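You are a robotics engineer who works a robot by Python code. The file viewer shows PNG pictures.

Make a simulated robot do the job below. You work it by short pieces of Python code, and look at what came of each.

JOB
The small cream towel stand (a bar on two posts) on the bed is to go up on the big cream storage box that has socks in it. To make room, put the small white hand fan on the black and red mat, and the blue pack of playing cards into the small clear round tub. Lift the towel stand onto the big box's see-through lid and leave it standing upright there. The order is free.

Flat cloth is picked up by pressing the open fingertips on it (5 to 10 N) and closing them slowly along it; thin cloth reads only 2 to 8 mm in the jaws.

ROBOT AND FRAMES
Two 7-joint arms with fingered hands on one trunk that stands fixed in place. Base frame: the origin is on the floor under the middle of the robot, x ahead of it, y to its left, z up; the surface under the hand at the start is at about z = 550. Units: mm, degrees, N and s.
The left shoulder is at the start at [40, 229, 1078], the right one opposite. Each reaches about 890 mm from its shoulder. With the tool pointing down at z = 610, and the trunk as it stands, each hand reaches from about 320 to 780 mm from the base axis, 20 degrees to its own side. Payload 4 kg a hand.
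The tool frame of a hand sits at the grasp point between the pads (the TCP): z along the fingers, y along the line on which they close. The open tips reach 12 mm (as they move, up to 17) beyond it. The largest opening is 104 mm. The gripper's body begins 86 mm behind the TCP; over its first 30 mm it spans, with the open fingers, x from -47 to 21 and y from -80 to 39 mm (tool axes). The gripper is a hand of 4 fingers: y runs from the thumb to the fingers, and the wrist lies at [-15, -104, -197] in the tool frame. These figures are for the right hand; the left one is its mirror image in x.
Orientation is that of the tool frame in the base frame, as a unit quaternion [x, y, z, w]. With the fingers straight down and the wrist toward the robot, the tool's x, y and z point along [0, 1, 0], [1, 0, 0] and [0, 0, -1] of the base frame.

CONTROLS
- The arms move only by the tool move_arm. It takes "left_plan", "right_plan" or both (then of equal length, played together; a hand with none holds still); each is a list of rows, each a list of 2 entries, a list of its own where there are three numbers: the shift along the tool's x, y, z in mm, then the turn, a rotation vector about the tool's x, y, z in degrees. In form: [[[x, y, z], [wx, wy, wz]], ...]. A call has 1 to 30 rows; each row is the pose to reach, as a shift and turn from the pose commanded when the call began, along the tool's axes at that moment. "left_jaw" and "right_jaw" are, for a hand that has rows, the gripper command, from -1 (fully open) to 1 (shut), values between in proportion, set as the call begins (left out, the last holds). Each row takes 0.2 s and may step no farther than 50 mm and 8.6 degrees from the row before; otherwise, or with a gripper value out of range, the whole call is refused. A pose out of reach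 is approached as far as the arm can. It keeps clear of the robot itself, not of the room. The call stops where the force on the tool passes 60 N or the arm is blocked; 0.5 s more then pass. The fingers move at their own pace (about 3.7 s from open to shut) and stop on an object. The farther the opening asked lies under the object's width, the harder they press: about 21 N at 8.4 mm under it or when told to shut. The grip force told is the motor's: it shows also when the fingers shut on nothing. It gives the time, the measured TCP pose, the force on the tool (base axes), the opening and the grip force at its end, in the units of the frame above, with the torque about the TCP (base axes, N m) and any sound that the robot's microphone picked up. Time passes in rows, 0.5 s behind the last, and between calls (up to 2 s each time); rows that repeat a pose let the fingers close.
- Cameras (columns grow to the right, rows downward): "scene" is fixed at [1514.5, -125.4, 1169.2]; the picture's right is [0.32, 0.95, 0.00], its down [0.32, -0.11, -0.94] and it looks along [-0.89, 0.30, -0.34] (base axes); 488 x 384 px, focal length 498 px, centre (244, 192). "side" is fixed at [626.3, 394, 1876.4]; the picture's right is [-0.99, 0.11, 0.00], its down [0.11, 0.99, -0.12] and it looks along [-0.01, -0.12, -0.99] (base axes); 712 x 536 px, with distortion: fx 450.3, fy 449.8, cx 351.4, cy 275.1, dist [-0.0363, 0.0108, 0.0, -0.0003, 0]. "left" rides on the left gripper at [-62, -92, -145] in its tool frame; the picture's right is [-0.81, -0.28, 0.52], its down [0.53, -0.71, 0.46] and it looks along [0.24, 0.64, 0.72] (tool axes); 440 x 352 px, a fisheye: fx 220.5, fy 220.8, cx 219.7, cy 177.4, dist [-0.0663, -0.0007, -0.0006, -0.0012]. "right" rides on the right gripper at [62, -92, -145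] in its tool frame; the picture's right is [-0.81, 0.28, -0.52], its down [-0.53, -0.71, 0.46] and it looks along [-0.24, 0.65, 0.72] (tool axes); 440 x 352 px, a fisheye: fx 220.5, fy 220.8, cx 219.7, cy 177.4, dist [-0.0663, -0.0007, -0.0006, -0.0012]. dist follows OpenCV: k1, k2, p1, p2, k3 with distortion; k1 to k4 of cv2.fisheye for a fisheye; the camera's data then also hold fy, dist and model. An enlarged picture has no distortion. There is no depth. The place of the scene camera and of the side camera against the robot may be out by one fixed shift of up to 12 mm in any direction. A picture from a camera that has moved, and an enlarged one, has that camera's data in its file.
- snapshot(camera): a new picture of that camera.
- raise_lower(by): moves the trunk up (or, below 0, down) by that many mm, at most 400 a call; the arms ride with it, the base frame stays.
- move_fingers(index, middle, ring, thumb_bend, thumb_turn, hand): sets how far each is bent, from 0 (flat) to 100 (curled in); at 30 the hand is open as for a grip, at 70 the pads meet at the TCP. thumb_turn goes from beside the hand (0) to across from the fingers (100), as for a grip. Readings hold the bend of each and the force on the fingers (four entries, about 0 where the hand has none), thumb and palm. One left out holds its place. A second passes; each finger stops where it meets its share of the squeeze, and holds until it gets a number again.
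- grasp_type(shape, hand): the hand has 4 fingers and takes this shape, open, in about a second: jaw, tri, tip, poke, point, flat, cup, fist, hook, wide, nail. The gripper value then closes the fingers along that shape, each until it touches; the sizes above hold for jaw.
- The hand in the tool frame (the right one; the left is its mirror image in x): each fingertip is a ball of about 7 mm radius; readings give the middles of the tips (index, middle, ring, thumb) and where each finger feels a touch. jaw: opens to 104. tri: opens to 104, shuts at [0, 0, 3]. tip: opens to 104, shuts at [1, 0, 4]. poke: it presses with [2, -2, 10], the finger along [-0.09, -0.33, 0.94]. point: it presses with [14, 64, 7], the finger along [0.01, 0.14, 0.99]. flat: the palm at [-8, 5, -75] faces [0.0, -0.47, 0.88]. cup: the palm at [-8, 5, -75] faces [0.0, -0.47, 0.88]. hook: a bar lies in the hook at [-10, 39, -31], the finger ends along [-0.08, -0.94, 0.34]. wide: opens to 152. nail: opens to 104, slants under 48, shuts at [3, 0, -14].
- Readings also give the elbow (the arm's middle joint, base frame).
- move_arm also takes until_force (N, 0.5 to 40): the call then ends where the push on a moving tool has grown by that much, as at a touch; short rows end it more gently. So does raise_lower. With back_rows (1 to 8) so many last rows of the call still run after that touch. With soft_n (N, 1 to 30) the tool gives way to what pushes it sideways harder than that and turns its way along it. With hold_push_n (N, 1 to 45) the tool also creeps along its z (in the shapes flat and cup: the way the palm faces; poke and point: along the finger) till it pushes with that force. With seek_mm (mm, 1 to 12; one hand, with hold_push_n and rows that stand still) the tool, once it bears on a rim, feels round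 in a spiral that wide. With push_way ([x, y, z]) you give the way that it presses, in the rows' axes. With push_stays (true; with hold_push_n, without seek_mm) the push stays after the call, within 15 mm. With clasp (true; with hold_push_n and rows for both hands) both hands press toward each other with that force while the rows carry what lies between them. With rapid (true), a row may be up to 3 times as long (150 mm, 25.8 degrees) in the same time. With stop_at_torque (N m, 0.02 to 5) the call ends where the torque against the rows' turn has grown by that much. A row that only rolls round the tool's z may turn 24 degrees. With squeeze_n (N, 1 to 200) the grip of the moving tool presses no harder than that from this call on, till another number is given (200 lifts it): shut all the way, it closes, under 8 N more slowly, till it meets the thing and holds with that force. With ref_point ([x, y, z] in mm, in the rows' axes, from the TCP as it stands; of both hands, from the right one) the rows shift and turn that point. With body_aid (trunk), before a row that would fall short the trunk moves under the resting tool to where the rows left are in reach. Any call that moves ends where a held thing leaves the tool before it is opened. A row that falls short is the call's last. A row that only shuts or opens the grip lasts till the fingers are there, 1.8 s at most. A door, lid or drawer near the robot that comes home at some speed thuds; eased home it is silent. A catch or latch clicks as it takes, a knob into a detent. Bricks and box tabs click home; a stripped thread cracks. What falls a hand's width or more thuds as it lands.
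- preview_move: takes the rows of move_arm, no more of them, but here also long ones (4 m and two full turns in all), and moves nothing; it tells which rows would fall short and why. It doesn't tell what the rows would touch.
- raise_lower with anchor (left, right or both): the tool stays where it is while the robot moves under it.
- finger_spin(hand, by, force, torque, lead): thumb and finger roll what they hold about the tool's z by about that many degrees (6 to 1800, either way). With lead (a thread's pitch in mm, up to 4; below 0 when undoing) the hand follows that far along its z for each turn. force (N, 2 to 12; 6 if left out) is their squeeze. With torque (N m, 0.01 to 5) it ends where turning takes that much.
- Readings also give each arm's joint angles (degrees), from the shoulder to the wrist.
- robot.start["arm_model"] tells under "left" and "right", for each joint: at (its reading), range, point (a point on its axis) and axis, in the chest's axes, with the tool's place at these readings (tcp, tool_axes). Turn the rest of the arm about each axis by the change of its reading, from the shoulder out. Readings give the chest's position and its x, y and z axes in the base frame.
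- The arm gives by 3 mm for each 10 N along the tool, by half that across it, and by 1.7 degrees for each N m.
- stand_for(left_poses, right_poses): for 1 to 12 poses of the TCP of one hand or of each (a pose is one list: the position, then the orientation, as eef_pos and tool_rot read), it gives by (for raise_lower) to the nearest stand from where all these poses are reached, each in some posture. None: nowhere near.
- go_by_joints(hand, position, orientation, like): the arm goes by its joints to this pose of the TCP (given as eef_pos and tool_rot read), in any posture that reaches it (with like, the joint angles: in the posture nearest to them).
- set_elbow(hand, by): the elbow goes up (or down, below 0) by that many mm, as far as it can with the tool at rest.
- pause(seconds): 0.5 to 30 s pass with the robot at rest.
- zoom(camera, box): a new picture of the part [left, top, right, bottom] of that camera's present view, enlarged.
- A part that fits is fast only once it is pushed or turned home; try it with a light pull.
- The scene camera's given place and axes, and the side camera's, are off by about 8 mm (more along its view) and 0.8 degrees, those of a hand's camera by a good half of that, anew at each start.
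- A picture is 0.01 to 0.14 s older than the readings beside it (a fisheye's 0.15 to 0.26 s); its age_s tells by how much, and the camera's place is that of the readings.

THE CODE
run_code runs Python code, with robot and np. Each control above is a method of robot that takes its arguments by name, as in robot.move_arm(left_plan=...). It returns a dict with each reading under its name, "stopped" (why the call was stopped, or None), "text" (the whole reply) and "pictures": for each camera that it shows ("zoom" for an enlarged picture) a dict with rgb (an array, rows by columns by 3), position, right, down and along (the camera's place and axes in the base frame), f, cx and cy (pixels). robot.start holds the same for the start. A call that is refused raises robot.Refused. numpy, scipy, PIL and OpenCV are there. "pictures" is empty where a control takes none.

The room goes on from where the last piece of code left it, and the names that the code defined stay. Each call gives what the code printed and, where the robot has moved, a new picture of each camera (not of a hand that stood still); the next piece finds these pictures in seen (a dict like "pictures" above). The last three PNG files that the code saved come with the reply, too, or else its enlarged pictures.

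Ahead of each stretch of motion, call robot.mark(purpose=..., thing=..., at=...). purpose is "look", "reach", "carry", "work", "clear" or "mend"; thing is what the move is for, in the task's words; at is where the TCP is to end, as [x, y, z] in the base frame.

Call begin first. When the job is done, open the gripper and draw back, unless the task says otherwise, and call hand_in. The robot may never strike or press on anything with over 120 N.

Request:
begin()

```text
The code runs in /workdir/runs/start0.
time_s: 0.0
left_eef_pos: [355.1, 515.7, 1003.8]
left_tool_rot: [0.707, 0.708, 0.0, -0.001]
left_ft_force: [-0.1, 0.5, -0.3]
left_ft_torque: [0.02, 0.01, -0.01]
left_gripper_width: 103.6
left_grip_force: 0.0
left_shape: jaw
left_bend: [30.0, 30.0, 30.0, 30.0, 97.0]
left_finger forces: [0.0, 0.1, 0.0, 0.0, 0.1, 0.1]
left_fingertips: [[-6.1, 59.0, 3.2], [11.1, 58.6, 3.9], [27.6, 60.1, -0.2], [0.6, -58.7, 2.1]]
left_joint angles: [-12.0, 66.3, 58.8, 120.7, 80.1, -103.3, 10.2]
left_elbow: [32.5, 556.5, 965.9]
right_eef_pos: [444.5, 79.5, 1071.8]
right_tool_rot: [0.708, 0.707, -0.001, 0.001]
right_ft_force: [0.9, -0.8, -0.5]
right_ft_torque: [0.04, -0.01, -0.03]
right_gripper_width: 104.0
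right_grip_force: 0.0
right_shape: jaw
right_bend: [30.0, 30.0, 30.0, 30.0, 97.0]
right_finger forces: [0.0, 0.0, 0.1, 0.0, 0.1, 0.0]
right_fingertips: [[5.9, 57.6, 3.5], [-11.1, 59.1, 3.8], [-28.6, 59.2, 0.2], [0.0, -59.1, 1.6]]
right_joint angles: [116.7, 8.3, -82.1, 104.2, -99.2, 98.8, -85.5]
right_elbow: [347.7, -249.0, 1240.6]
trunk travel left (down, up): [-283.0, 224.0]
chest position: [14.1, 0.0, 1076.9]
chest axes: [[0.9999, 0.0, -0.0134], [0.0, 1.0, -0.0001], [0.0134, 0.0001, 0.9999]]
at 0 s; pictures: scene, right, left, side
```

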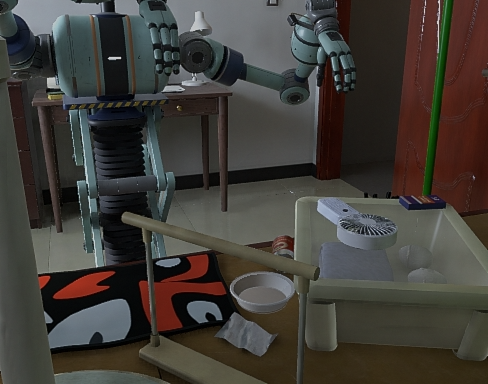

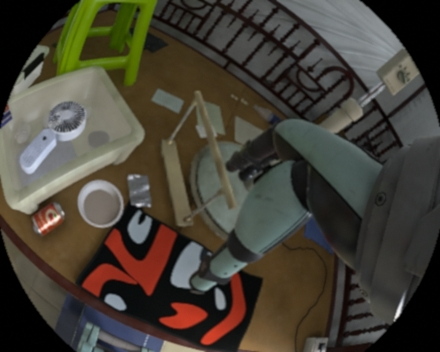

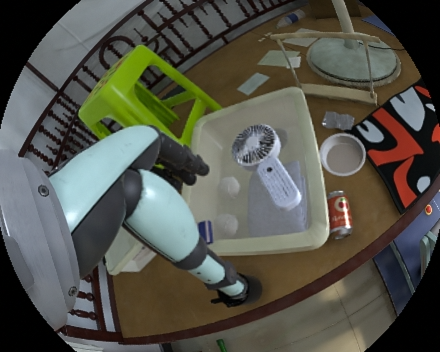

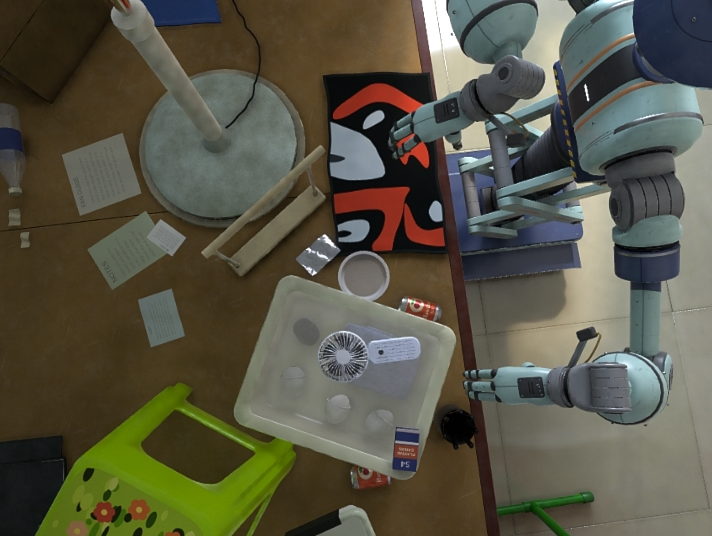

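```python
import numpy as np, cv2
from PIL import Image
S=robot.start
print(S.keys())
for k,p in S['pictures'].items():
    print(k,{a:b for a,b in p.items() if a!='rgb'})
print(S['arm_model'])
Z={}
def zoom(name,cam,box):
    r=robot.zoom(camera=cam,box=box); p=r['pictures']['zoom']; Z[name]=p
    Image.fromarray(p['rgb']).save(name+'.png'); print(name,p['rgb'].shape,{a:b for a,b in p.items() if a!='rgb'})
    return p
zoom('s_box','side',[225,260,485,490])
zoom('c_box','scene',[280,170,488,370])
zoom('s_stand','side',[190,130,400,310])
```

```text
dict_keys(['stopped', 'text', 'time_s', 'left_eef_pos', 'left_tool_rot', 'left_ft_force', 'left_ft_torque', 'left_gripper_width', 'left_grip_force', 'left_shape', 'left_bend', 'left_finger forces', 'left_fingertips', 'left_joint angles', 'left_elbow', 'right_eef_pos', 'right_tool_rot', 'right_ft_force', 'right_ft_torque', 'right_gripper_width', 'right_grip_force', 'right_shape', 'right_bend', 'right_finger forces', 'right_fingertips', 'right_joint angles', 'right_elbow', 'trunk travel left (down, up)', 'chest position', 'chest axes', 'pictures', 'arm_model'])
scene {'position': array([1514.5, -125.4, 1169.2]), 'right': array([0.3159, 0.9488, 0.    ]), 'down': array([ 0.3201, -0.1066, -0.9414]), 'along': array([-0.8931,  0.2974, -0.3374]), 'f': 498.5, 'cx': 244.0, 'cy': 192.0, 'age_s': 0.066}
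right {'position': array([ 353.2,  142.8, 1217.8]), 'right': array([ 0.2753, -0.8094,  0.5188]), 'down': array([-0.7124, -0.5342, -0.4552]), 'along': array([ 0.6456, -0.2442, -0.7236]), 'f': 220.5, 'cx': 219.7, 'cy': 177.4, 'fy': 220.8, 'dist': array([-0.0663, -0.0007, -0.0006, -0.0012]), 'model': 'fisheye', 'age_s': 0.261}
left {'position': array([ 263.1,  453. , 1147.6]), 'right': array([-0.2729, -0.8109, -0.5176]), 'down': array([-0.7153,  0.5309, -0.4545]), 'along': array([ 0.6433,  0.2463, -0.7249]), 'f': 220.5, 'cx': 219.7, 'cy': 177.4, 'fy': 220.8, 'dist': array([-0.0663, -0.0007, -0.0006, -0.0012]), 'model': 'fisheye', 'age_s': 0.217}
side {'position': array([ 626.3,  394. , 1876.4]), 'right': array([-0.994 ,  0.1096,  0.    ]), 'down': array([ 0.1089,  0.9871, -0.1176]), 'along': array([-0.0129, -0.1169, -0.9931]), 'f': 450.3, 'cx': 351.4, 'cy': 275.1, 'fy': 449.8, 'dist': array([-0.0363,  0.0108,  0.    , -0.0003,  0.    ]), 'model': 'radial', 'age_s': 0.094}
{'left': {'at': [-12.0, 66.33, 58.82, 120.66, 80.06, -103.27, 10.16], 'range': [[-66.0, 170.0], [-23.0, 147.0], [-147.0, 147.0], [2.0, 144.0], [-164.0, 164.0], [-115.0, 115.0], [-172.0, 172.0]], 'point': [[25.6, 157.9, 0.7], [25.6, 228.8, 0.7], [17.5, 323.5, -40.0], [18.7, 554.8, -114.6], [88.3, 566.8, -36.3], [218.8, 530.0, 130.0], [253.0, 530.1, 86.9]], 'axis': [[0.0, -1.0, -0.0001], [0.9808, 0.0, -0.1948], [0.0782, -0.9159, 0.3938], [0.7467, -0.2079, -0.6318], [-0.608, 0.1716, -0.7751], [-0.1366, -0.9844, -0.1108], [-0.6216, -0.0019, 0.7833]], 'slides': [False, False, False, False, False, False, False], 'tcp': [328.1, 515.4, -64.6], 'tool_axes': [[-0.0016, 1.0, 0.0012], [0.9997, 0.0015, 0.025], [0.025, 0.0013, -0.9997]]}, 'right': {'at': [116.72, 8.27, -82.05, 104.2, -99.17, 98.79, -85.49], 'range': [[-66.0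, 170.0], [-23.0, 147.0], [-147.0, 147.0], [2.0, 144.0], [-164.0, 164.0], [-115.0, 115.0], [-172.0, 172.0]], 'point': [[25.6, -158.0, 0.7], [25.6, -229.0, 0.7], [116.3, -243.8, 47.9], [330.0, -248.7, 163.8], [340.7, -146.2, 185.8], [307.5, 65.2, 200.9], [341.8, 65.2, 157.9]], 'axis': [[0.0, -1.0, -0.0001], [0.4615, 0.0, -0.8871], [0.8779, -0.1439, 0.4567], [-0.4747, -0.1369, 0.8694], [-0.1547, 0.9854, 0.0706], [-0.7797, -0.0779, -0.6212], [0.6232, -0.0012, -0.7821]], 'slides': [False, False, False, False, False, False, False], 'tcp': [417.3, 80.0, 6.6], 'tool_axes': [[0.0014, 1.0, -0.0004], [0.9996, -0.0014, 0.0271], [0.0271, -0.0005, -0.9996]]}}
s_box (539, 712, 3) {'position': array([ 626.3,  394. , 1876.4]), 'right': array([-0.994 ,  0.1096,  0.    ]), 'down': array([ 0.1089,  0.9871, -0.1176]), 'along': array([-0.0129, -0.1169, -0.9931]), 'f': 1042.7, 'cx': 347.2, 'cy': 35.1, 'age_s': 0.094}
c_box (384, 488, 3) {'position': array([1514.5, -125.4, 1169.2]), 'right': array([0.3159, 0.9488, 0.    ]), 'down': array([ 0.3201, -0.1066, -0.9414]), 'along': array([-0.8931,  0.2974, -0.3374]), 'f': 957.1, 'cx': 19.5, 'cy': 42.2, 'age_s': 0.066}
s_stand (539, 712, 3) {'position': array([ 626.3,  394. , 1876.4]), 'right': array([-0.994 ,  0.1096,  0.    ]), 'down': array([ 0.1089,  0.9871, -0.1176]), 'along': array([-0.0129, -0.1169, -0.9931]), 'f': 1337.1, 'cx': 524.9, 'cy': 434.5, 'age_s': 0.094}
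at 0 s; pictures: s_box.png, c_box.png, s_stand.png
```

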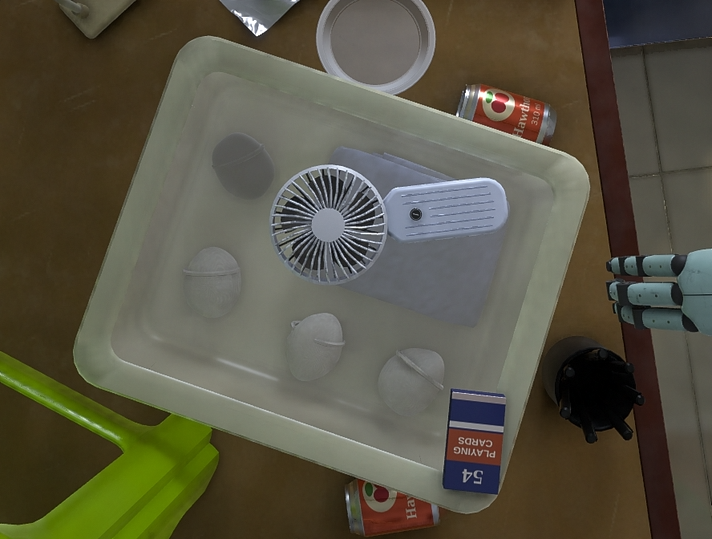

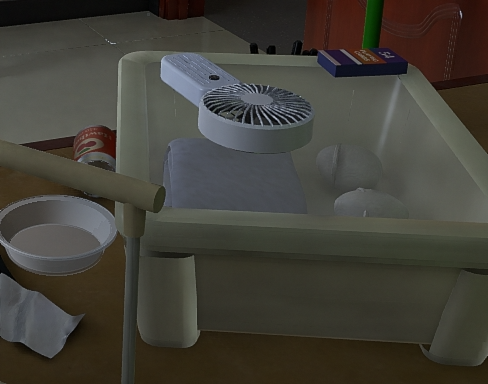

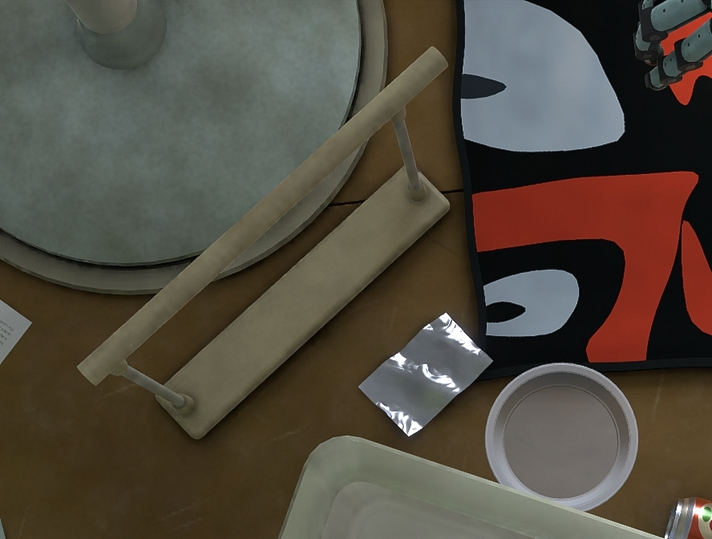

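```python
zoom('c_stand','scene',[105,195,345,384])
zoom('c_cards','scene',[380,175,465,235])
zoom('s_cards','side',[360,405,470,490])
```

```text
c_stand (384, 488, 3) {'position': array([1514.5, -125.4, 1169.2]), 'right': array([0.3159, 0.9488, 0.    ]), 'down': array([ 0.3201, -0.1066, -0.9414]), 'along': array([-0.8931,  0.2974, -0.3374]), 'f': 1012.8, 'cx': 282.6, 'cy': -6.1, 'age_s': 0.066}
c_cards (384, 488, 3) {'position': array([1514.5, -125.4, 1169.2]), 'right': array([0.3159, 0.9488, 0.    ]), 'down': array([ 0.3201, -0.1066, -0.9414]), 'along': array([-0.8931,  0.2974, -0.3374]), 'f': 2861.9, 'cx': -780.8, 'cy': 117.4, 'age_s': 0.066}
s_cards (539, 712, 3) {'position': array([ 626.3,  394. , 1876.4]), 'right': array([-0.994 ,  0.1096,  0.    ]), 'down': array([ 0.1089,  0.9871, -0.1176]), 'along': array([-0.0129, -0.1169, -0.9931]), 'f': 2791.1, 'cx': -42.2, 'cy': -808.3, 'age_s': 0.094}
at 0 s; pictures: c_stand.png, c_cards.png, s_cards.png
```

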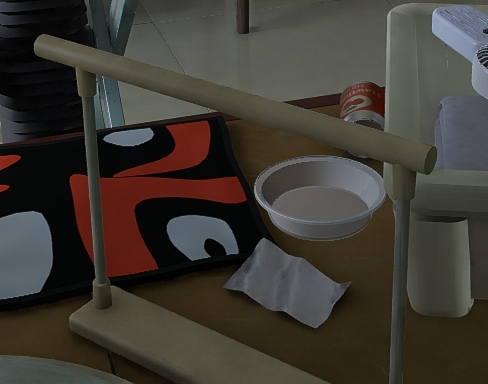

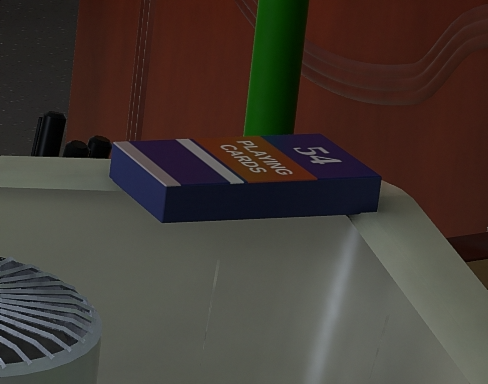

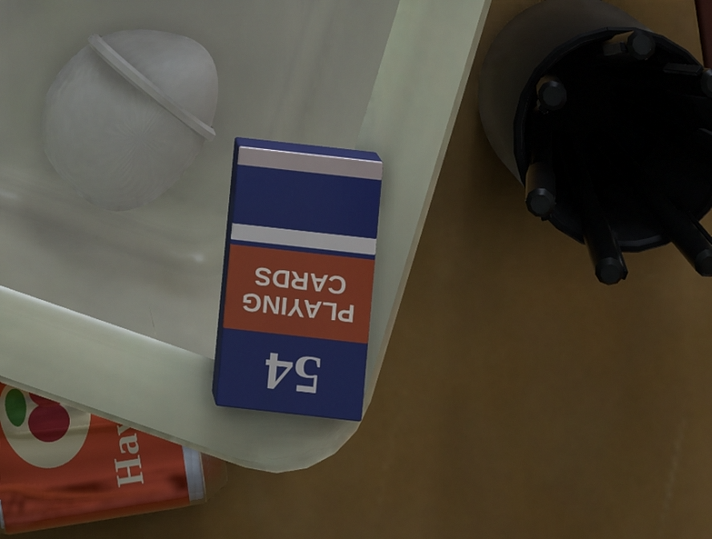

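```python
zoom('c_fan','scene',[305,180,410,262])
zoom('s_fan','side',[308,310,428,400])
zoom('c_tub','scene',[215,255,310,330])
```

```text
c_fan (384, 488, 3) {'position': array([1514.5, -125.4, 1169.2]), 'right': array([0.3159, 0.9488, 0.    ]), 'down': array([ 0.3201, -0.1066, -0.9414]), 'along': array([-0.8931,  0.2974, -0.3374]), 'f': 2316.8, 'cx': -283.5, 'cy': 57.2, 'age_s': 0.066}
s_fan (539, 712, 3) {'position': array([ 626.3,  394. , 1876.4]), 'right': array([-0.994 ,  0.1096,  0.    ]), 'down': array([ 0.1089,  0.9871, -0.1176]), 'along': array([-0.0129, -0.1169, -0.9931]), 'f': 2662.1, 'cx': 257.4, 'cy': -205.0, 'age_s': 0.094}
c_tub (384, 488, 3) {'position': array([1514.5, -125.4, 1169.2]), 'right': array([0.3159, 0.9488, 0.    ]), 'down': array([ 0.3201, -0.1066, -0.9414]), 'along': array([-0.8931,  0.2974, -0.3374]), 'f': 2552.3, 'cx': 149.3, 'cy': -322.6, 'age_s': 0.066}
at 0 s; pictures: c_fan.png, s_fan.png, c_tub.png
```

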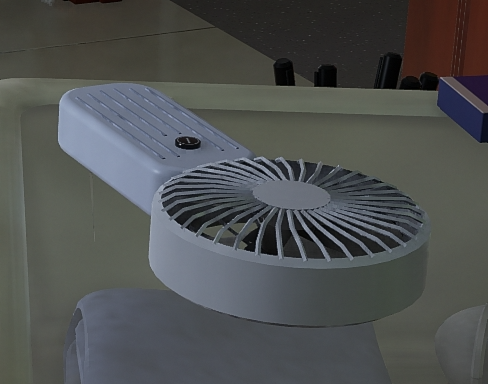

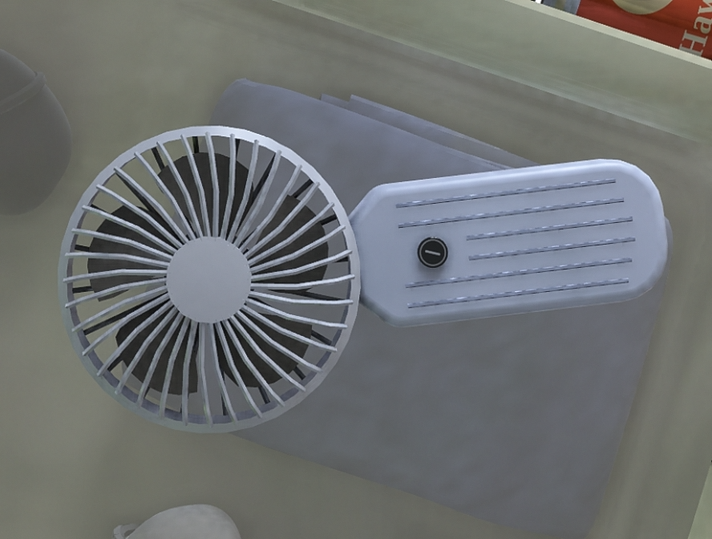

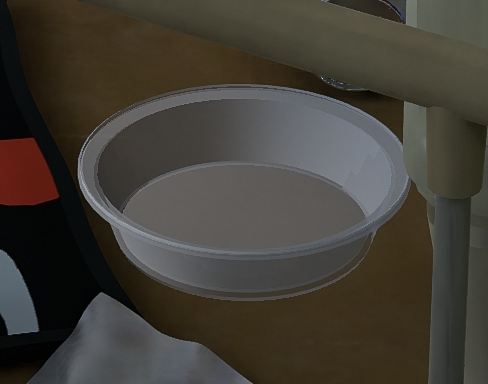

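```python
zoom('l_box','left',[170,90,380,270])
zoom('r_box','right',[0,60,180,245])
zoom('r_stand','right',[120,70,300,245])
```

```text
l_box (440, 440, 3) {'position': array([ 263.1,  453. , 1147.6]), 'right': array([-0.2729, -0.8109, -0.5176]), 'down': array([-0.7153,  0.5309, -0.4545]), 'along': array([ 0.6433,  0.2463, -0.7249]), 'f': 335.7, 'cx': 83.3, 'cy': 212.7, 'age_s': 0.217}
r_box (440, 440, 3) {'position': array([ 353.2,  142.8, 1217.8]), 'right': array([ 0.2753, -0.8094,  0.5188]), 'down': array([-0.7124, -0.5342, -0.4552]), 'along': array([ 0.6456, -0.2442, -0.7236]), 'f': 102.6, 'cx': 219.8, 'cy': 219.8, 'age_s': 0.261}
r_stand (440, 440, 3) {'position': array([ 353.2,  142.8, 1217.8]), 'right': array([ 0.2753, -0.8094,  0.5188]), 'down': array([-0.7124, -0.5342, -0.4552]), 'along': array([ 0.6456, -0.2442, -0.7236]), 'f': 445.2, 'cx': 247.7, 'cy': 275.5, 'age_s': 0.261}
at 0 s; pictures: l_box.png, r_box.png, r_stand.png
```

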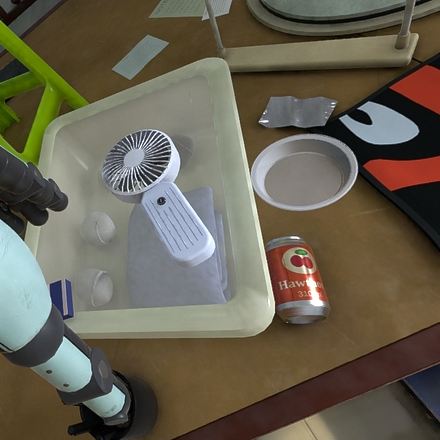

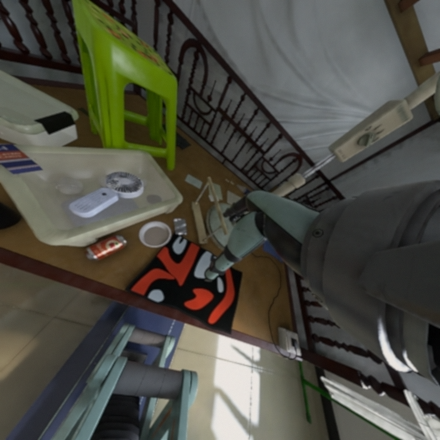

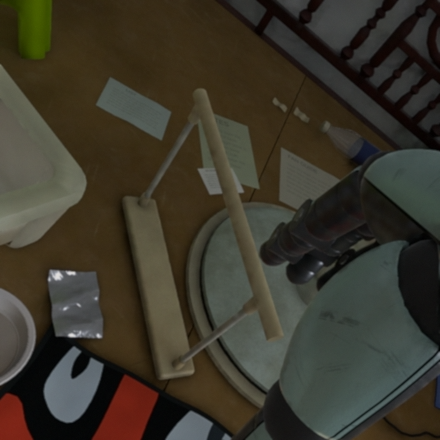

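```python
from scipy.spatial.transform import Rotation as R
np.set_printoptions(precision=1,suppress=True,linewidth=150)
for k,p in S['pictures'].items(): Z[k]=p
def cam(n): return Z[n] if isinstance(n,str) else n
def ray(n,u,v):
    p=cam(n); K=np.array([[p['f'],0,p['cx']],[0,p.get('fy',p['f']),p['cy']],[0,0,1.]])
    pt=np.array([[[u,v]]],float)
    if p.get('model')=='fisheye': x,y=cv2.fisheye.undistortPoints(pt,K,np.array(p['dist'],float))[0,0]
    elif p.get('model')=='radial': x,y=cv2.undistortPoints(pt,K,np.array(p['dist'],float))[0,0]
    else: x,y=(u-p['cx'])/p['f'],(v-p['cy'])/p['f']
    d=x*p['right']+y*p['down']+p['along']; return np.array(p['position'],float),d/np.linalg.norm(d)
def onz(n,u,v,z):
    o,d=ray(n,u,v); return o+d*(z-o[2])/d[2]
def tri(*obs):
    A=np.zeros((3,3));b=np.zeros(3);rs=[]
    for n,u,v in obs:
        o,d=ray(n,u,v);M=np.eye(3)-np.outer(d,d);A+=M;b+=M@o;rs.append((o,M))
    x=np.linalg.solve(A,b); return x,np.array([np.linalg.norm(M@(x-o)) for o,M in rs])
def proj(n,P):
    p=cam(n);P=np.atleast_2d(np.array(P,float))-p['position']
    C=np.stack([P@p['right'],P@p['down'],P@p['along']],1)
    K=np.array([[p['f'],0,p['cx']],[0,p.get('fy',p['f']),p['cy']],[0,0,1.]])
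    if p.get('model')=='fisheye': return cv2.fisheye.projectPoints(C[None],np.zeros(3),np.zeros(3),K,np.array(p['dist'],float))[0][0]
    if p.get('model')=='radial': return cv2.projectPoints(C,np.zeros(3),np.zeros(3),K,np.array(p['dist'],float))[0][:,0]
    return C[:,:2]/C[:,2:]*p['f']+[p['cx'],p['cy']]
F={
'hub':[('s_fan',209,279),('c_fan',291,195),('l_box',134,158)],
'button':[('s_fan',432,252),('c_fan',187,141),('l_box',161,201)],
'card_a':[('s_cards',238,146),('c_cards',166,186)],
'card_b':[('s_cards',383,161),('c_cards',112,142)],
'card_c':[('s_cards',362,420),('c_cards',323,134)],
'card_d':[('s_cards',216,405),('c_cards',381,176)],
'bar_endL':[('s_stand',88,374),('c_stand',430,160),('r_stand',199,92)],
'bar_endR':[('s_stand',440,56),('c_stand',39,45),('r_stand',275,335)],
'postR_base':[('s_stand',417,192),('c_stand',102,305),('r_stand',179,365),('l_box',401,46)],
'postL_base':[('s_stand',186,405),('r_stand',143,203),('l_box',222,55)],
'tub_rim':[('s_stand',561,437),('c_tub',245,168),('l_box',304,172)],
'tub_bot':[('s_stand',561,443),('c_tub',245,222)],
}
for k,o in F.items():
    print(k,*tri(*o), '| 2:',*tri(*o[:2]))
```

```text
hub [652.1 461.3 744.5] [ 2.  14.5 13.5] | 2: [650.2 455.4 740.4] [7.6 7.6]
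button [557.4 460.5 735.1] [ 2.1 14.8 13.4] | 2: [555.2 454.6 731.6] [8. 8.]
card_a [537.1 646.8 717.7] [8.2 8.2] | 2: [537.1 646.8 717.7] [8.2 8.2]
card_b [479.9 659.  716.8] [8.3 8.3] | 2: [479.9 659.  716.8] [8.3 8.3]
card_c [501.1 757.4 717. ] [7.7 7.7] | 2: [501.1 757.4 717. ] [7.7 7.7]
card_d [557.5 744.3 718.5] [8.5 8.5] | 2: [557.5 744.3 718.5] [8.5 8.5]
bar_endL [952.8 180.1 822.7] [3.4 9.5 6.4] | 2: [952.  177.4 819.1] [6.1 6.1]
bar_endR [650.4 -56.8 817.8] [ 6.1 10.9  7. ] | 2: [646.2 -60.2 814.9] [7.7 7.7]
postR_base [694.  -22.3 560.3] [ 4.7 11.4  3.2 12.7] | 2: [688.9 -26.3 558. ] [6.8 6.8]
postL_base [941.5 177.1 571.9] [ 4.2  7.4 11.1] | 2: [939.6 172.4 567.7] [1.8 1.8]
tub_rim [573.9 244.6 570.9] [ 2.1 10.7  8.7] | 2: [571.6 240.8 570.5] [6.4 6.4]
tub_bot [570.7 242.6 541.4] [7.4 7.4] | 2: [570.7 242.6 541.4] [7.4 7.4]
at 0 s; pictures: none, as the robot has not moved
```

```python
from PIL import ImageDraw
def pose(r,h): return np.array(r[h+'_eef_pos'],float),R.from_quat(r[h+'_tool_rot'])
def tips(r,h):
    p,q=pose(r,h); return p+q.apply(np.array(r[h+'_fingertips'],float))
def draw(n,P,fn=None,rad=3,scale=1,lines=None):
    p=cam(n);im=Image.fromarray(p['rgb']); im=im.resize((im.width*scale,im.height*scale),Image.BICUBIC);d=ImageDraw.Draw(im)
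    if P is not None:
      for u,v in proj(n,P)*scale: d.ellipse([u-rad,v-rad,u+rad,v+rad],outline=(255,0,0))
    for L in (lines or []):
        d.line([tuple(x) for x in proj(n,L)*scale],fill=(255,255,0))
    im.save(fn or n+'.png')
zoom('s_lh','side',[450,355,530,415]); draw('s_lh',tips(S,'left')); print(proj('s_lh',tips(S,'left')))
zoom('s_rh','side',[378,100,478,175]); draw('s_rh',tips(S,'right')); print(proj('s_rh',tips(S,'right')))
zoom('c_lh','scene',[295,35,377,100]); draw('c_lh',tips(S,'left')); print(proj('c_lh',tips(S,'left')))
```

```text
s_lh (539, 712, 3) {'position': array([ 626.3,  394. , 1876.4]), 'right': array([-1. ,  0.1,  0. ]), 'down': array([ 0.1,  1. , -0.1]), 'along': array([-0. , -0.1, -1. ]), 'f': 3944.8, 'cx': -866.6, 'cy': -700.7, 'age_s': 0.094}
[[160.2 190.6]
 [172.4 270.2]
 [181.3 351. ]
 [701.7 161.1]]
s_rh (539, 712, 3) {'position': array([ 626.3,  394. , 1876.4]), 'right': array([-1. ,  0.1,  0. ]), 'down': array([ 0.1,  1. , -0.1]), 'along': array([-0. , -0.1, -1. ]), 'f': 3173.6, 'cx': -188.0, 'cy': 1246.0, 'age_s': 0.094}
[[150.5 403. ]
 [137.  342.7]
 [130.1 274.2]
 [586.  333. ]]
c_lh (384, 488, 3) {'position': array([1514.5, -125.4, 1169.2]), 'right': array([0.3, 0.9, 0. ]), 'down': array([ 0.3, -0.1, -0.9]), 'along': array([-0.9,  0.3, -0.3]), 'f': 2945.0, 'cx': -299.5, 'cy': 927.5, 'age_s': 0.066}
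[[311.7 301.5]
 [347.4 301.3]
 [384.7 290.1]
 [194.5 264.2]]
at 0 s; pictures: s_lh.png, s_rh.png, c_lh.png
```

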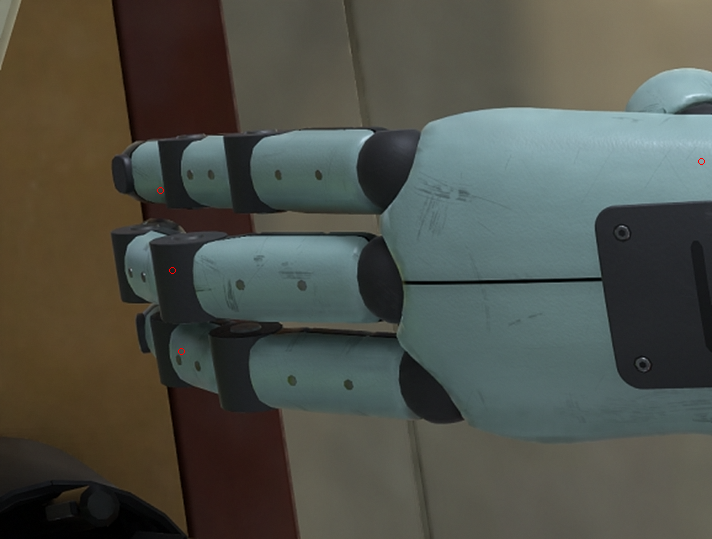

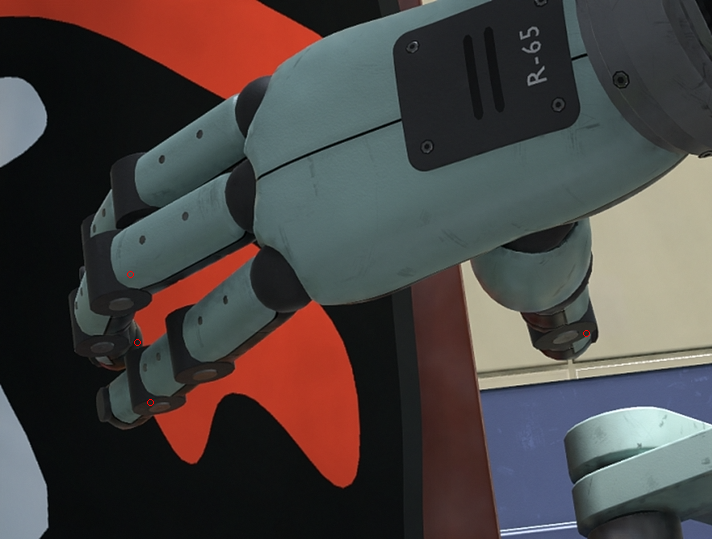

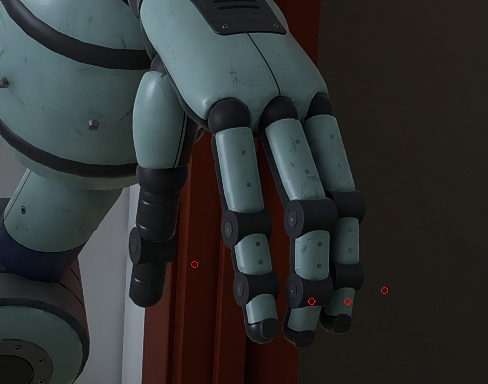

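```python
zoom('c_rh','scene',[125,20,207,85]); draw('c_rh',tips(S,'right')); print(proj('c_rh',tips(S,'right')))
zoom('l_fan','left',[222,118,318,214])
zoom('r_fan','right',[15,95,100,180])
```

```text
c_rh (384, 488, 3) {'position': array([1514.5, -125.4, 1169.2]), 'right': array([0.3, 0.9, 0. ]), 'down': array([ 0.3, -0.1, -0.9]), 'along': array([-0.9,  0.3, -0.3]), 'f': 2945.0, 'cx': 704.8, 'cy': 1016.1, 'age_s': 0.066}
[[352.  276. ]
 [303.4 278.8]
 [251.4 269.3]
 [271.6 241.4]]
l_fan (440, 440, 3) {'position': array([ 263.1,  453. , 1147.6]), 'right': array([-0.3, -0.8, -0.5]), 'down': array([-0.7,  0.5, -0.5]), 'along': array([ 0.6,  0.2, -0.7]), 'f': 893.9, 'cx': -9.4, 'cy': 273.5, 'age_s': 0.217}
r_fan (440, 440, 3) {'position': array([ 353.2,  142.8, 1217.8]), 'right': array([ 0.3, -0.8,  0.5]), 'down': array([-0.7, -0.5, -0.5]), 'along': array([ 0.6, -0.2, -0.7]), 'f': 377.2, 'cx': 673.2, 'cy': 351.5, 'age_s': 0.261}
at 0 s; pictures: c_rh.png, l_fan.png, r_fan.png
```

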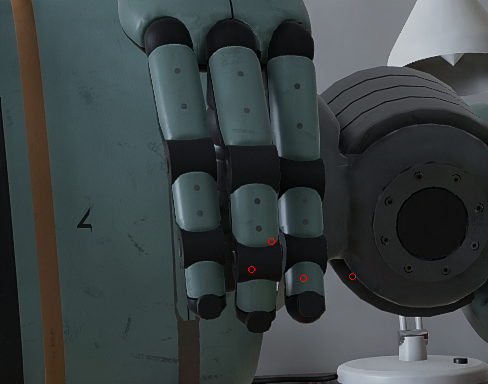

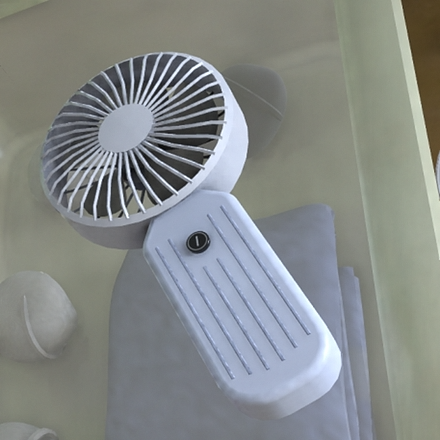

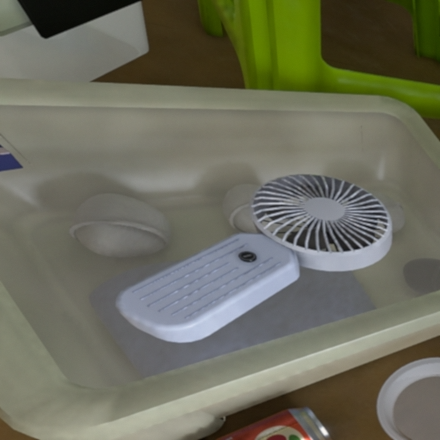

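```python
from scipy.optimize import least_squares
import copy
RAW={}
def base_cam(n):
    if n in('scene','side','left','right'): return n
    return {'s':'side','c':'scene','l':'left','r':'right'}[n[0]]
CN=['scene','side','left','right']
COR={c:np.zeros(6) for c in CN}
def corrected(p,c):
    M=np.stack([p['right'],p['down'],p['along']],1).astype(float)
    U,_,Vt=np.linalg.svd(M);M=U@Vt
    q=dict(p); q['position']=np.array(p['position'],float)+M@c[:3]
    M2=M@R.from_rotvec(np.radians(c[3:])).as_matrix()
    q['right'],q['down'],q['along']=M2.T; return q
def cam(n): return corrected(Z[n],COR[base_cam(n)]) if isinstance(n,str) else n
tl,tr=tips(S,'left'),tips(S,'right')
KN=[('c_lh',262,327,tl[0],4),('c_lh',299,330,tl[1],4),('c_lh',336,318,tl[2],4),('c_lh',144,291,tl[3],4),
('c_rh',305,305,tr[0],4),('c_rh',257,311,tr[1],4),('c_rh',205,302,tr[2],4),
('s_rh',125,408,tr[0],10),('s_rh',115,348,tr[1],10),('s_rh',565,338,tr[3],10),('s_lh',137,172,tl[0],12),('s_lh',160,330,tl[2],12)]
F={
'hub':[('s_fan',209,279),('c_fan',291,195),('l_fan',125,127),('r_fan',323,209)],
'button':[('s_fan',432,252),('c_fan',187,141),('l_fan',198,241),('r_fan',247,256)],
'card_a':[('s_cards',238,146),('c_cards',166,186)],
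'card_b':[('s_cards',383,161),('c_cards',112,142)],
'card_c':[('s_cards',362,420),('c_cards',323,134)],
'card_d':[('s_cards',216,405),('c_cards',381,176)],
'bar_endL':[('s_stand',88,374),('c_stand',430,160),('r_stand',199,92)],
'bar_endR':[('s_stand',440,56),('c_stand',39,45),('r_stand',275,335)],
'postR_base':[('s_stand',417,192),('c_stand',102,305),('r_stand',179,365),('l_box',401,46)],
'postL_base':[('s_stand',186,405),('r_stand',143,203),('l_box',222,55)],
'tub_rim':[('s_stand',561,437),('c_tub',245,166),('l_box',304,171)],
}
def ba():
    keys=list(F); X0=np.concatenate([np.concatenate([COR[c] for c in CN])]+[tri(*F[k])[0] for k in keys])
    def res(x):
        for i,c in enumerate(CN): COR[c]=x[6*i:6*i+6].copy()
        C={}
        def g(n):
            if n not in C: C[n]=cam(n)
            return C[n]
        r=[]
        for c in CN:
            s=[8,8,10,.6,.6,.6] if c in CN[:2] else [3,3,3.5,.3,.3,.3]
            r+=list(COR[c]/s)
        for n,u,v,P,s in KN: r+=list((proj(g(n),P)[0]-[u,v])/s)
        for j,k in enumerate(keys):
            P=x[24+3*j:27+3*j]
            for n,u,v in F[k]: r+=list((proj(g(n),P)[0]-[u,v])/2.0)
        return np.array(r)
    o=least_squares(res,X0,loss='soft_l1'); res(o.x)
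    for c in CN: print(c,COR[c][:3],np.round(COR[c][3:],2).tolist())
    for k in keys: print(k,*tri(*F[k]))
    print('cost',o.cost)
ba()
for n,u,v,P,s in KN: print(n,proj(n,P)[0]-[u,v])
```

```text
scene [ 6.7 -2.2 -3.8] [0.39, 0.52, 0.21]
side [  3.4   0.8 -11.3] [-0.03, -0.03, 0.2]
left [ 2.1 -1.1 -0.5] [0.12, 0.61, 0.22]
right [ 0.3  1.2 -0.6] [0.04, -0.06, 0.1]
hub [652.2 464.9 749.3] [0.4 0.2 0.3 0.5]
button [557.4 464.5 741.6] [0.2 0.3 0.4 0.5]
card_a [540.4 657.2 727.1] [0.1 0.1]
card_b [483.2 669.7 726.8] [0. 0.]
card_c [505.  768.4 726.5] [0.7 0.7]
card_d [561.4 755.  727.4] [0.3 0.3]
bar_endL [953.3 184.4 826.3] [0.8 0.2 0.9]
bar_endR [645.5 -49.6 826. ] [1.4 2.8 2.9]
postR_base [687.8 -18.2 568.1] [1.1 0.5 3.6 2.8]
postL_base [938.6 173.5 572.3] [1.4 3.4 3.1]
tub_rim [570.7 249.3 581.2] [1.3 2.4 3.3]
cost 11.219974011135307
c_lh [0.9 1.7]
c_lh [-0.6 -1.6]
c_lh [-0.6 -0.8]
c_lh [3.8 0.3]
c_rh [-0.5  2.1]
c_rh [-1.1 -1. ]
c_rh [-1.1 -1.2]
s_rh [7.1 0.5]
s_rh [3.6 1. ]
s_rh [-3.3 -0.1]
s_lh [-0.3 -1.9]
s_lh [-2.1 -1.7]
at 0 s; pictures: none, as the robot has not moved
```

```python
def below(n,u,v,P):
    o,d=ray(n,u,v); t=np.dot((P-o)[:2],d[:2])/np.dot(d[:2],d[:2]); return o+t*d
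PT={k:tri(*F[k])[0] for k in F}
print('card bottom',below('c_cards',163,222,PT['card_a']),below('c_cards',378,211,PT['card_d']),below('c_cards',110,176,PT['card_b']))
C=np.array([PT['card_'+k] for k in 'abcd']); print('card centre',C.mean(0),[np.linalg.norm(C[i]-C[(i+1)%4]) for i in range(4)], np.degrees(np.arctan2(*(C[3]+C[2]-C[0]-C[1])[[1,0]])))
print('fan head',[onz('s_fan',u,v,747) for u,v in [(58,279),(360,279),(209,126),(209,433)]])
print('fan handle',[onz('s_fan',u,v,735) for u,v in [(385,184),(605,159),(395,327),(625,302),(667,228)]])
print('lid',[onz('s_box',u,v,708) for u,v in [(208,36),(180,52),(575,158),(589,185),(497,497),(466,513),(88,384),(73,355)]])
print('lid inner',[onz('s_box',u,v,708) for u,v in [(200,68),(558,182),(465,480),(108,355)]])
print('tub rim',[onz('s_stand',u,v,582) for u,v in [(485,437),(637,437),(561,363)]])
print('tub bot',tri(('s_stand',561,443),('c_tub',245,220)),[onz('s_stand',u,v,552) for u,v in [(503,443),(619,443),(561,386),(561,499)]])
print('mat',[onz('side',u,v,553) for u,v in [(324,74),(431,73),(447,251),(337,255)]])
print('stand base',[onz('s_stand',u,v,565) for u,v in [(155,397),(198,441),(453,206),(410,163)]])
print('stand base corner',tri(('s_stand',410,164),('c_stand',70,316),('r_stand',195,371)),tri(('s_stand',451,206),('l_box',412,60),('r_stand',158,378)))
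print('bar',[onz('s_stand',u,v,826) for u,v in [(78,366),(97,386),(432,46),(448,65)]])
print('pole',onz('side',214,140,600),'can',onz('side',420,309,580),'pencup',onz('side',457,427,650))
zoom('s_mat','side',[300,55,500,305]); zoom('l_stand','left',[255,15,400,135]); zoom('l_tub','left',[300,105,400,205])
```

```text
card bottom [540.6 657.5 710.2] [561.8 755.4 710.8] [483.7 670.3 710.2]
card centre [522.5 712.6 726.9] [np.float64(58.544587174485144), np.float64(101.0157676524781), np.float64(58.06045078260665), np.float64(100.06089635127277)] 77.71369515045616
fan head [array([716. , 457.7, 747. ]), array([589.2, 472.1, 747. ]), array([645.5, 401.2, 747. ]), array([659.7, 528.2, 747. ])]
fan handle [array([573.5, 434.2, 735. ]), array([478.5, 434.4, 735. ]), array([576.4, 494.6, 735. ]), array([477.8, 495.3, 735. ]), array([455.9, 466.4, 735. ])]
lid [array([766.2, 241.2, 708. ]), array([799.6, 255.8, 708. ]), array([370. , 425.2, 708. ]), array([358.6, 456.7, 708. ]), array([504.3, 776.6, 708. ]), array([539.8, 789.3, 708. ]), array([934.3, 608.5, 708. ]), array([948.1, 575.9, 708. ])]
lid inner [array([778.8, 276.6, 708. ]), array([392.6, 449.5, 708. ]), array([536.5, 755.2, 708. ]), array([909.9, 580.2, 708. ])]
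tub rim [array([646.2, 241.3, 582. ]), array([497.8, 258.3, 582. ]), array([563.4, 176.6, 582. ])]
tub bot (array([571.4, 252.3, 553.2]), array([0.3, 0.3])) [array([629.4, 245.9, 552. ]), array([513.6, 259.1, 552. ]), array([564.8, 194.9, 552. ]), array([578.1, 308.4, 552. ])]
mat [array([ 620.2, -409.2,  553. ]), array([ 282. , -374.7,  553. ]), array([312.6, 199.9, 553. ]), array([642.6, 174.6, 553. ])]
stand base [array([969.8, 162. , 565. ]), array([930.9, 211. , 565. ]), array([652.9,   0.7, 565. ]), array([691.7, -49.1, 565. ])]
stand base corner (array([691.7, -49.1, 566.1]), array([1.4, 0.2, 1.6])) (array([652.4,  -0.1, 567.4]), array([2.7, 2.6, 3.1]))
bar [array([960.9, 176.1, 826. ]), array([947. , 194.1, 826. ]), array([649.8, -58.5, 826. ]), array([638.4, -40.7, 826. ])]
pole [ 971.1 -207.9  600. ] can [420.4 364.1 580. ] pencup [373.3 690.5 650. ]
s_mat (539, 712, 3) {'position': array([ 626.3,  394. , 1876.4]), 'right': array([-1. ,  0.1,  0. ]), 'down': array([ 0.1,  1. , -0.1]), 'along': array([-0. , -0.1, -1. ]), 'f': 958.9, 'cx': 250.9, 'cy': 474.7, 'age_s': 0.094}
l_stand (440, 440, 3) {'position': array([ 263.1,  453. , 1147.6]), 'right': array([-0.3, -0.8, -0.5]), 'down': array([-0.7,  0.5, -0.5]), 'along': array([ 0.6,  0.2, -0.7]), 'f': 222.2, 'cx': -36.6, 'cy': 476.3, 'age_s': 0.217}
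l_tub (440, 440, 3) {'position': array([ 263.1,  453. , 1147.6]), 'right': array([-0.3, -0.8, -0.5]), 'down': array([-0.7,  0.5, -0.5]), 'along': array([ 0.6,  0.2, -0.7]), 'f': 502.4, 'cx': -194.5, 'cy': 301.9, 'age_s': 0.217}
at 0 s; pictures: s_mat.png, l_stand.png, l_tub.png
```

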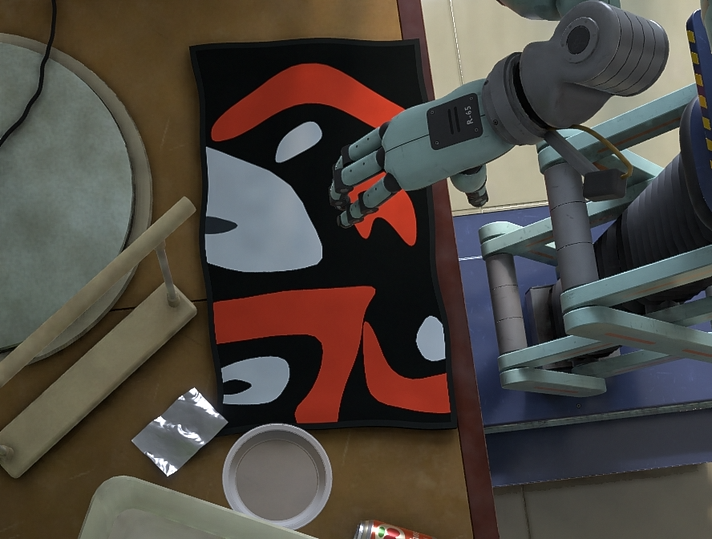

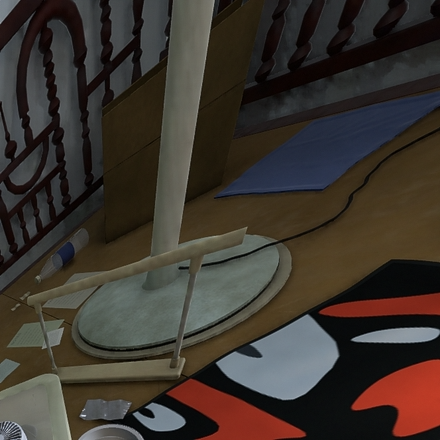

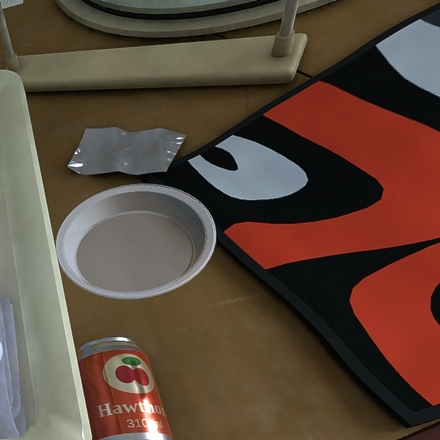

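```python
R0=R.from_matrix(np.array([[0,1,0],[1,0,0],[0,0,-1.]]).T)
def ori(yaw,tilt=0,roll=0):
    # yaw: azimuth of tool y; tilt>0: fingers point forward (along tool y); roll about tool y
    return R.from_euler('z',yaw,degrees=True)*R0*R.from_euler('x',-tilt,degrees=True)*R.from_euler('y',roll,degrees=True)
print(ori(0,30).as_matrix().round(2).tolist())
AM=S['arm_model']['left']
def fk(q,chest=None):
    pts=np.array(AM['point'],float);ax=np.array(AM['axis'],float);tcp=np.array(AM['tcp'],float);T=np.array(AM['tool_axes'],float)
    for i in range(7):
        r=R.from_rotvec(ax[i]/np.linalg.norm(ax[i])*np.radians(q[i]-AM['at'][i]));o=pts[i].copy()
        pts[i:]=o+r.apply(pts[i:]-o);ax[i:]=r.apply(ax[i:]);tcp=o+r.apply(tcp-o);T=r.apply(T)
    c=chest or S; A=np.array(c['chest axes'],float);o=np.array(c['chest position'],float)
    return o+pts@A,o+tcp@A,T@A
p,t,T=fk(S['left_joint angles']);print(p,t,np.round(T,3).tolist())
for e in (2,10,20,30,40):
    q=list(S['left_joint angles']);q[3]=e;p,_,_=fk(q);print(e,np.linalg.norm(p[5]-p[1]))
def PZ(p,o): return [float(x) for x in p]+[float(x) for x in o.as_quat()]
for nm,p,o in [('cards',[521,706,729],ori(-12.3)),('tub',[568,245,572],ori(-25)),('fan',[545,464.5,732],ori(-90)),('mat',[430,40,576],ori(-90)),('mat2',[440,20,576],ori(-60))]:
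    print(nm,robot.stand_for(left_poses=[PZ(p,o)])['text'])
for tilt in (0,20,30,40,50,60,75):
    for roll in (0,10,20):
        o=ori(-52.8,tilt,roll);p=np.array([806,73,826.]);w=p+o.apply([15,-104,-197])
        print(tilt,roll,w,round(np.linalg.norm((w-[40,229,1078])[:2])),robot.stand_for(left_poses=[PZ(p,o)])['text'])
```

```text
[[0.0, 0.87, 0.5], [1.0, 0.0, 0.0], [0.0, 0.5, -0.87]]
[[  39.7  157.9 1077.2]
 [  39.7  228.8 1077.2]
 [  31.1  323.5 1036.6]
 [  31.2  554.7  961.8]
 [ 101.9  566.7 1039.2]
 [ 234.6  529.9 1203.7]
 [ 268.2  529.9 1160.1]] [ 341.1  515.  1007.6] [[-0.001, 1.0, 0.0], [1.0, 0.001, 0.011], [0.011, 0.0, -1.0]]
2 661.0020937707935
10 662.8415168173514
20 660.6085996763334
30 653.3576501515547
40 641.1441741302887
cards by: None
tub by: -100.0
fan by: -100.0
mat by: 0.0
mat2 by: 0.0
0 0 [ 755.1  164.9 1023. ] 718 by: None
0 10 [ 727.6  144.1 1022.6] 693 by: None
0 20 [ 700.7  123.6 1016.2] 669 by: None
20 0 [718.1 213.6 975.5] 678 by: None
20 10 [690.8 192.7 975.2] 652 by: None
20 20 [665.1 170.5 969.2] 628 by: -100.0
30 0 [703.9 232.3 944.6] 664 by: None
30 10 [676.6 211.3 944.3] 637 by: None
30 20 [651.6 188.3 938.8] 613 by: -100.0
40 0 [693.2 246.4 910.1] 653 by: None
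40 10 [665.9 225.4 909.8] 626 by: -100.0
40 20 [641.5 201.7 904.9] 602 by: -100.0
50 0 [686.3 255.5 873. ] 647 by: None
50 10 [659.  234.5 872.7] 619 by: -200.0
50 20 [635.  210.1 868.6] 595 by: -200.0
60 0 [683.4 259.4 834.4] 644 by: None
60 10 [656.1 238.3 834.2] 616 by: -200.0
60 20 [632.5 213.4 831.1] 593 by: -200.0
75 0 [686.6 255.1 776.5] 647 by: None
75 10 [659.4 234.  776.4] 619 by: -200.0
75 20 [636.2 208.6 774.8] 597 by: -200.0
at 0 s; pictures: scene, side
```

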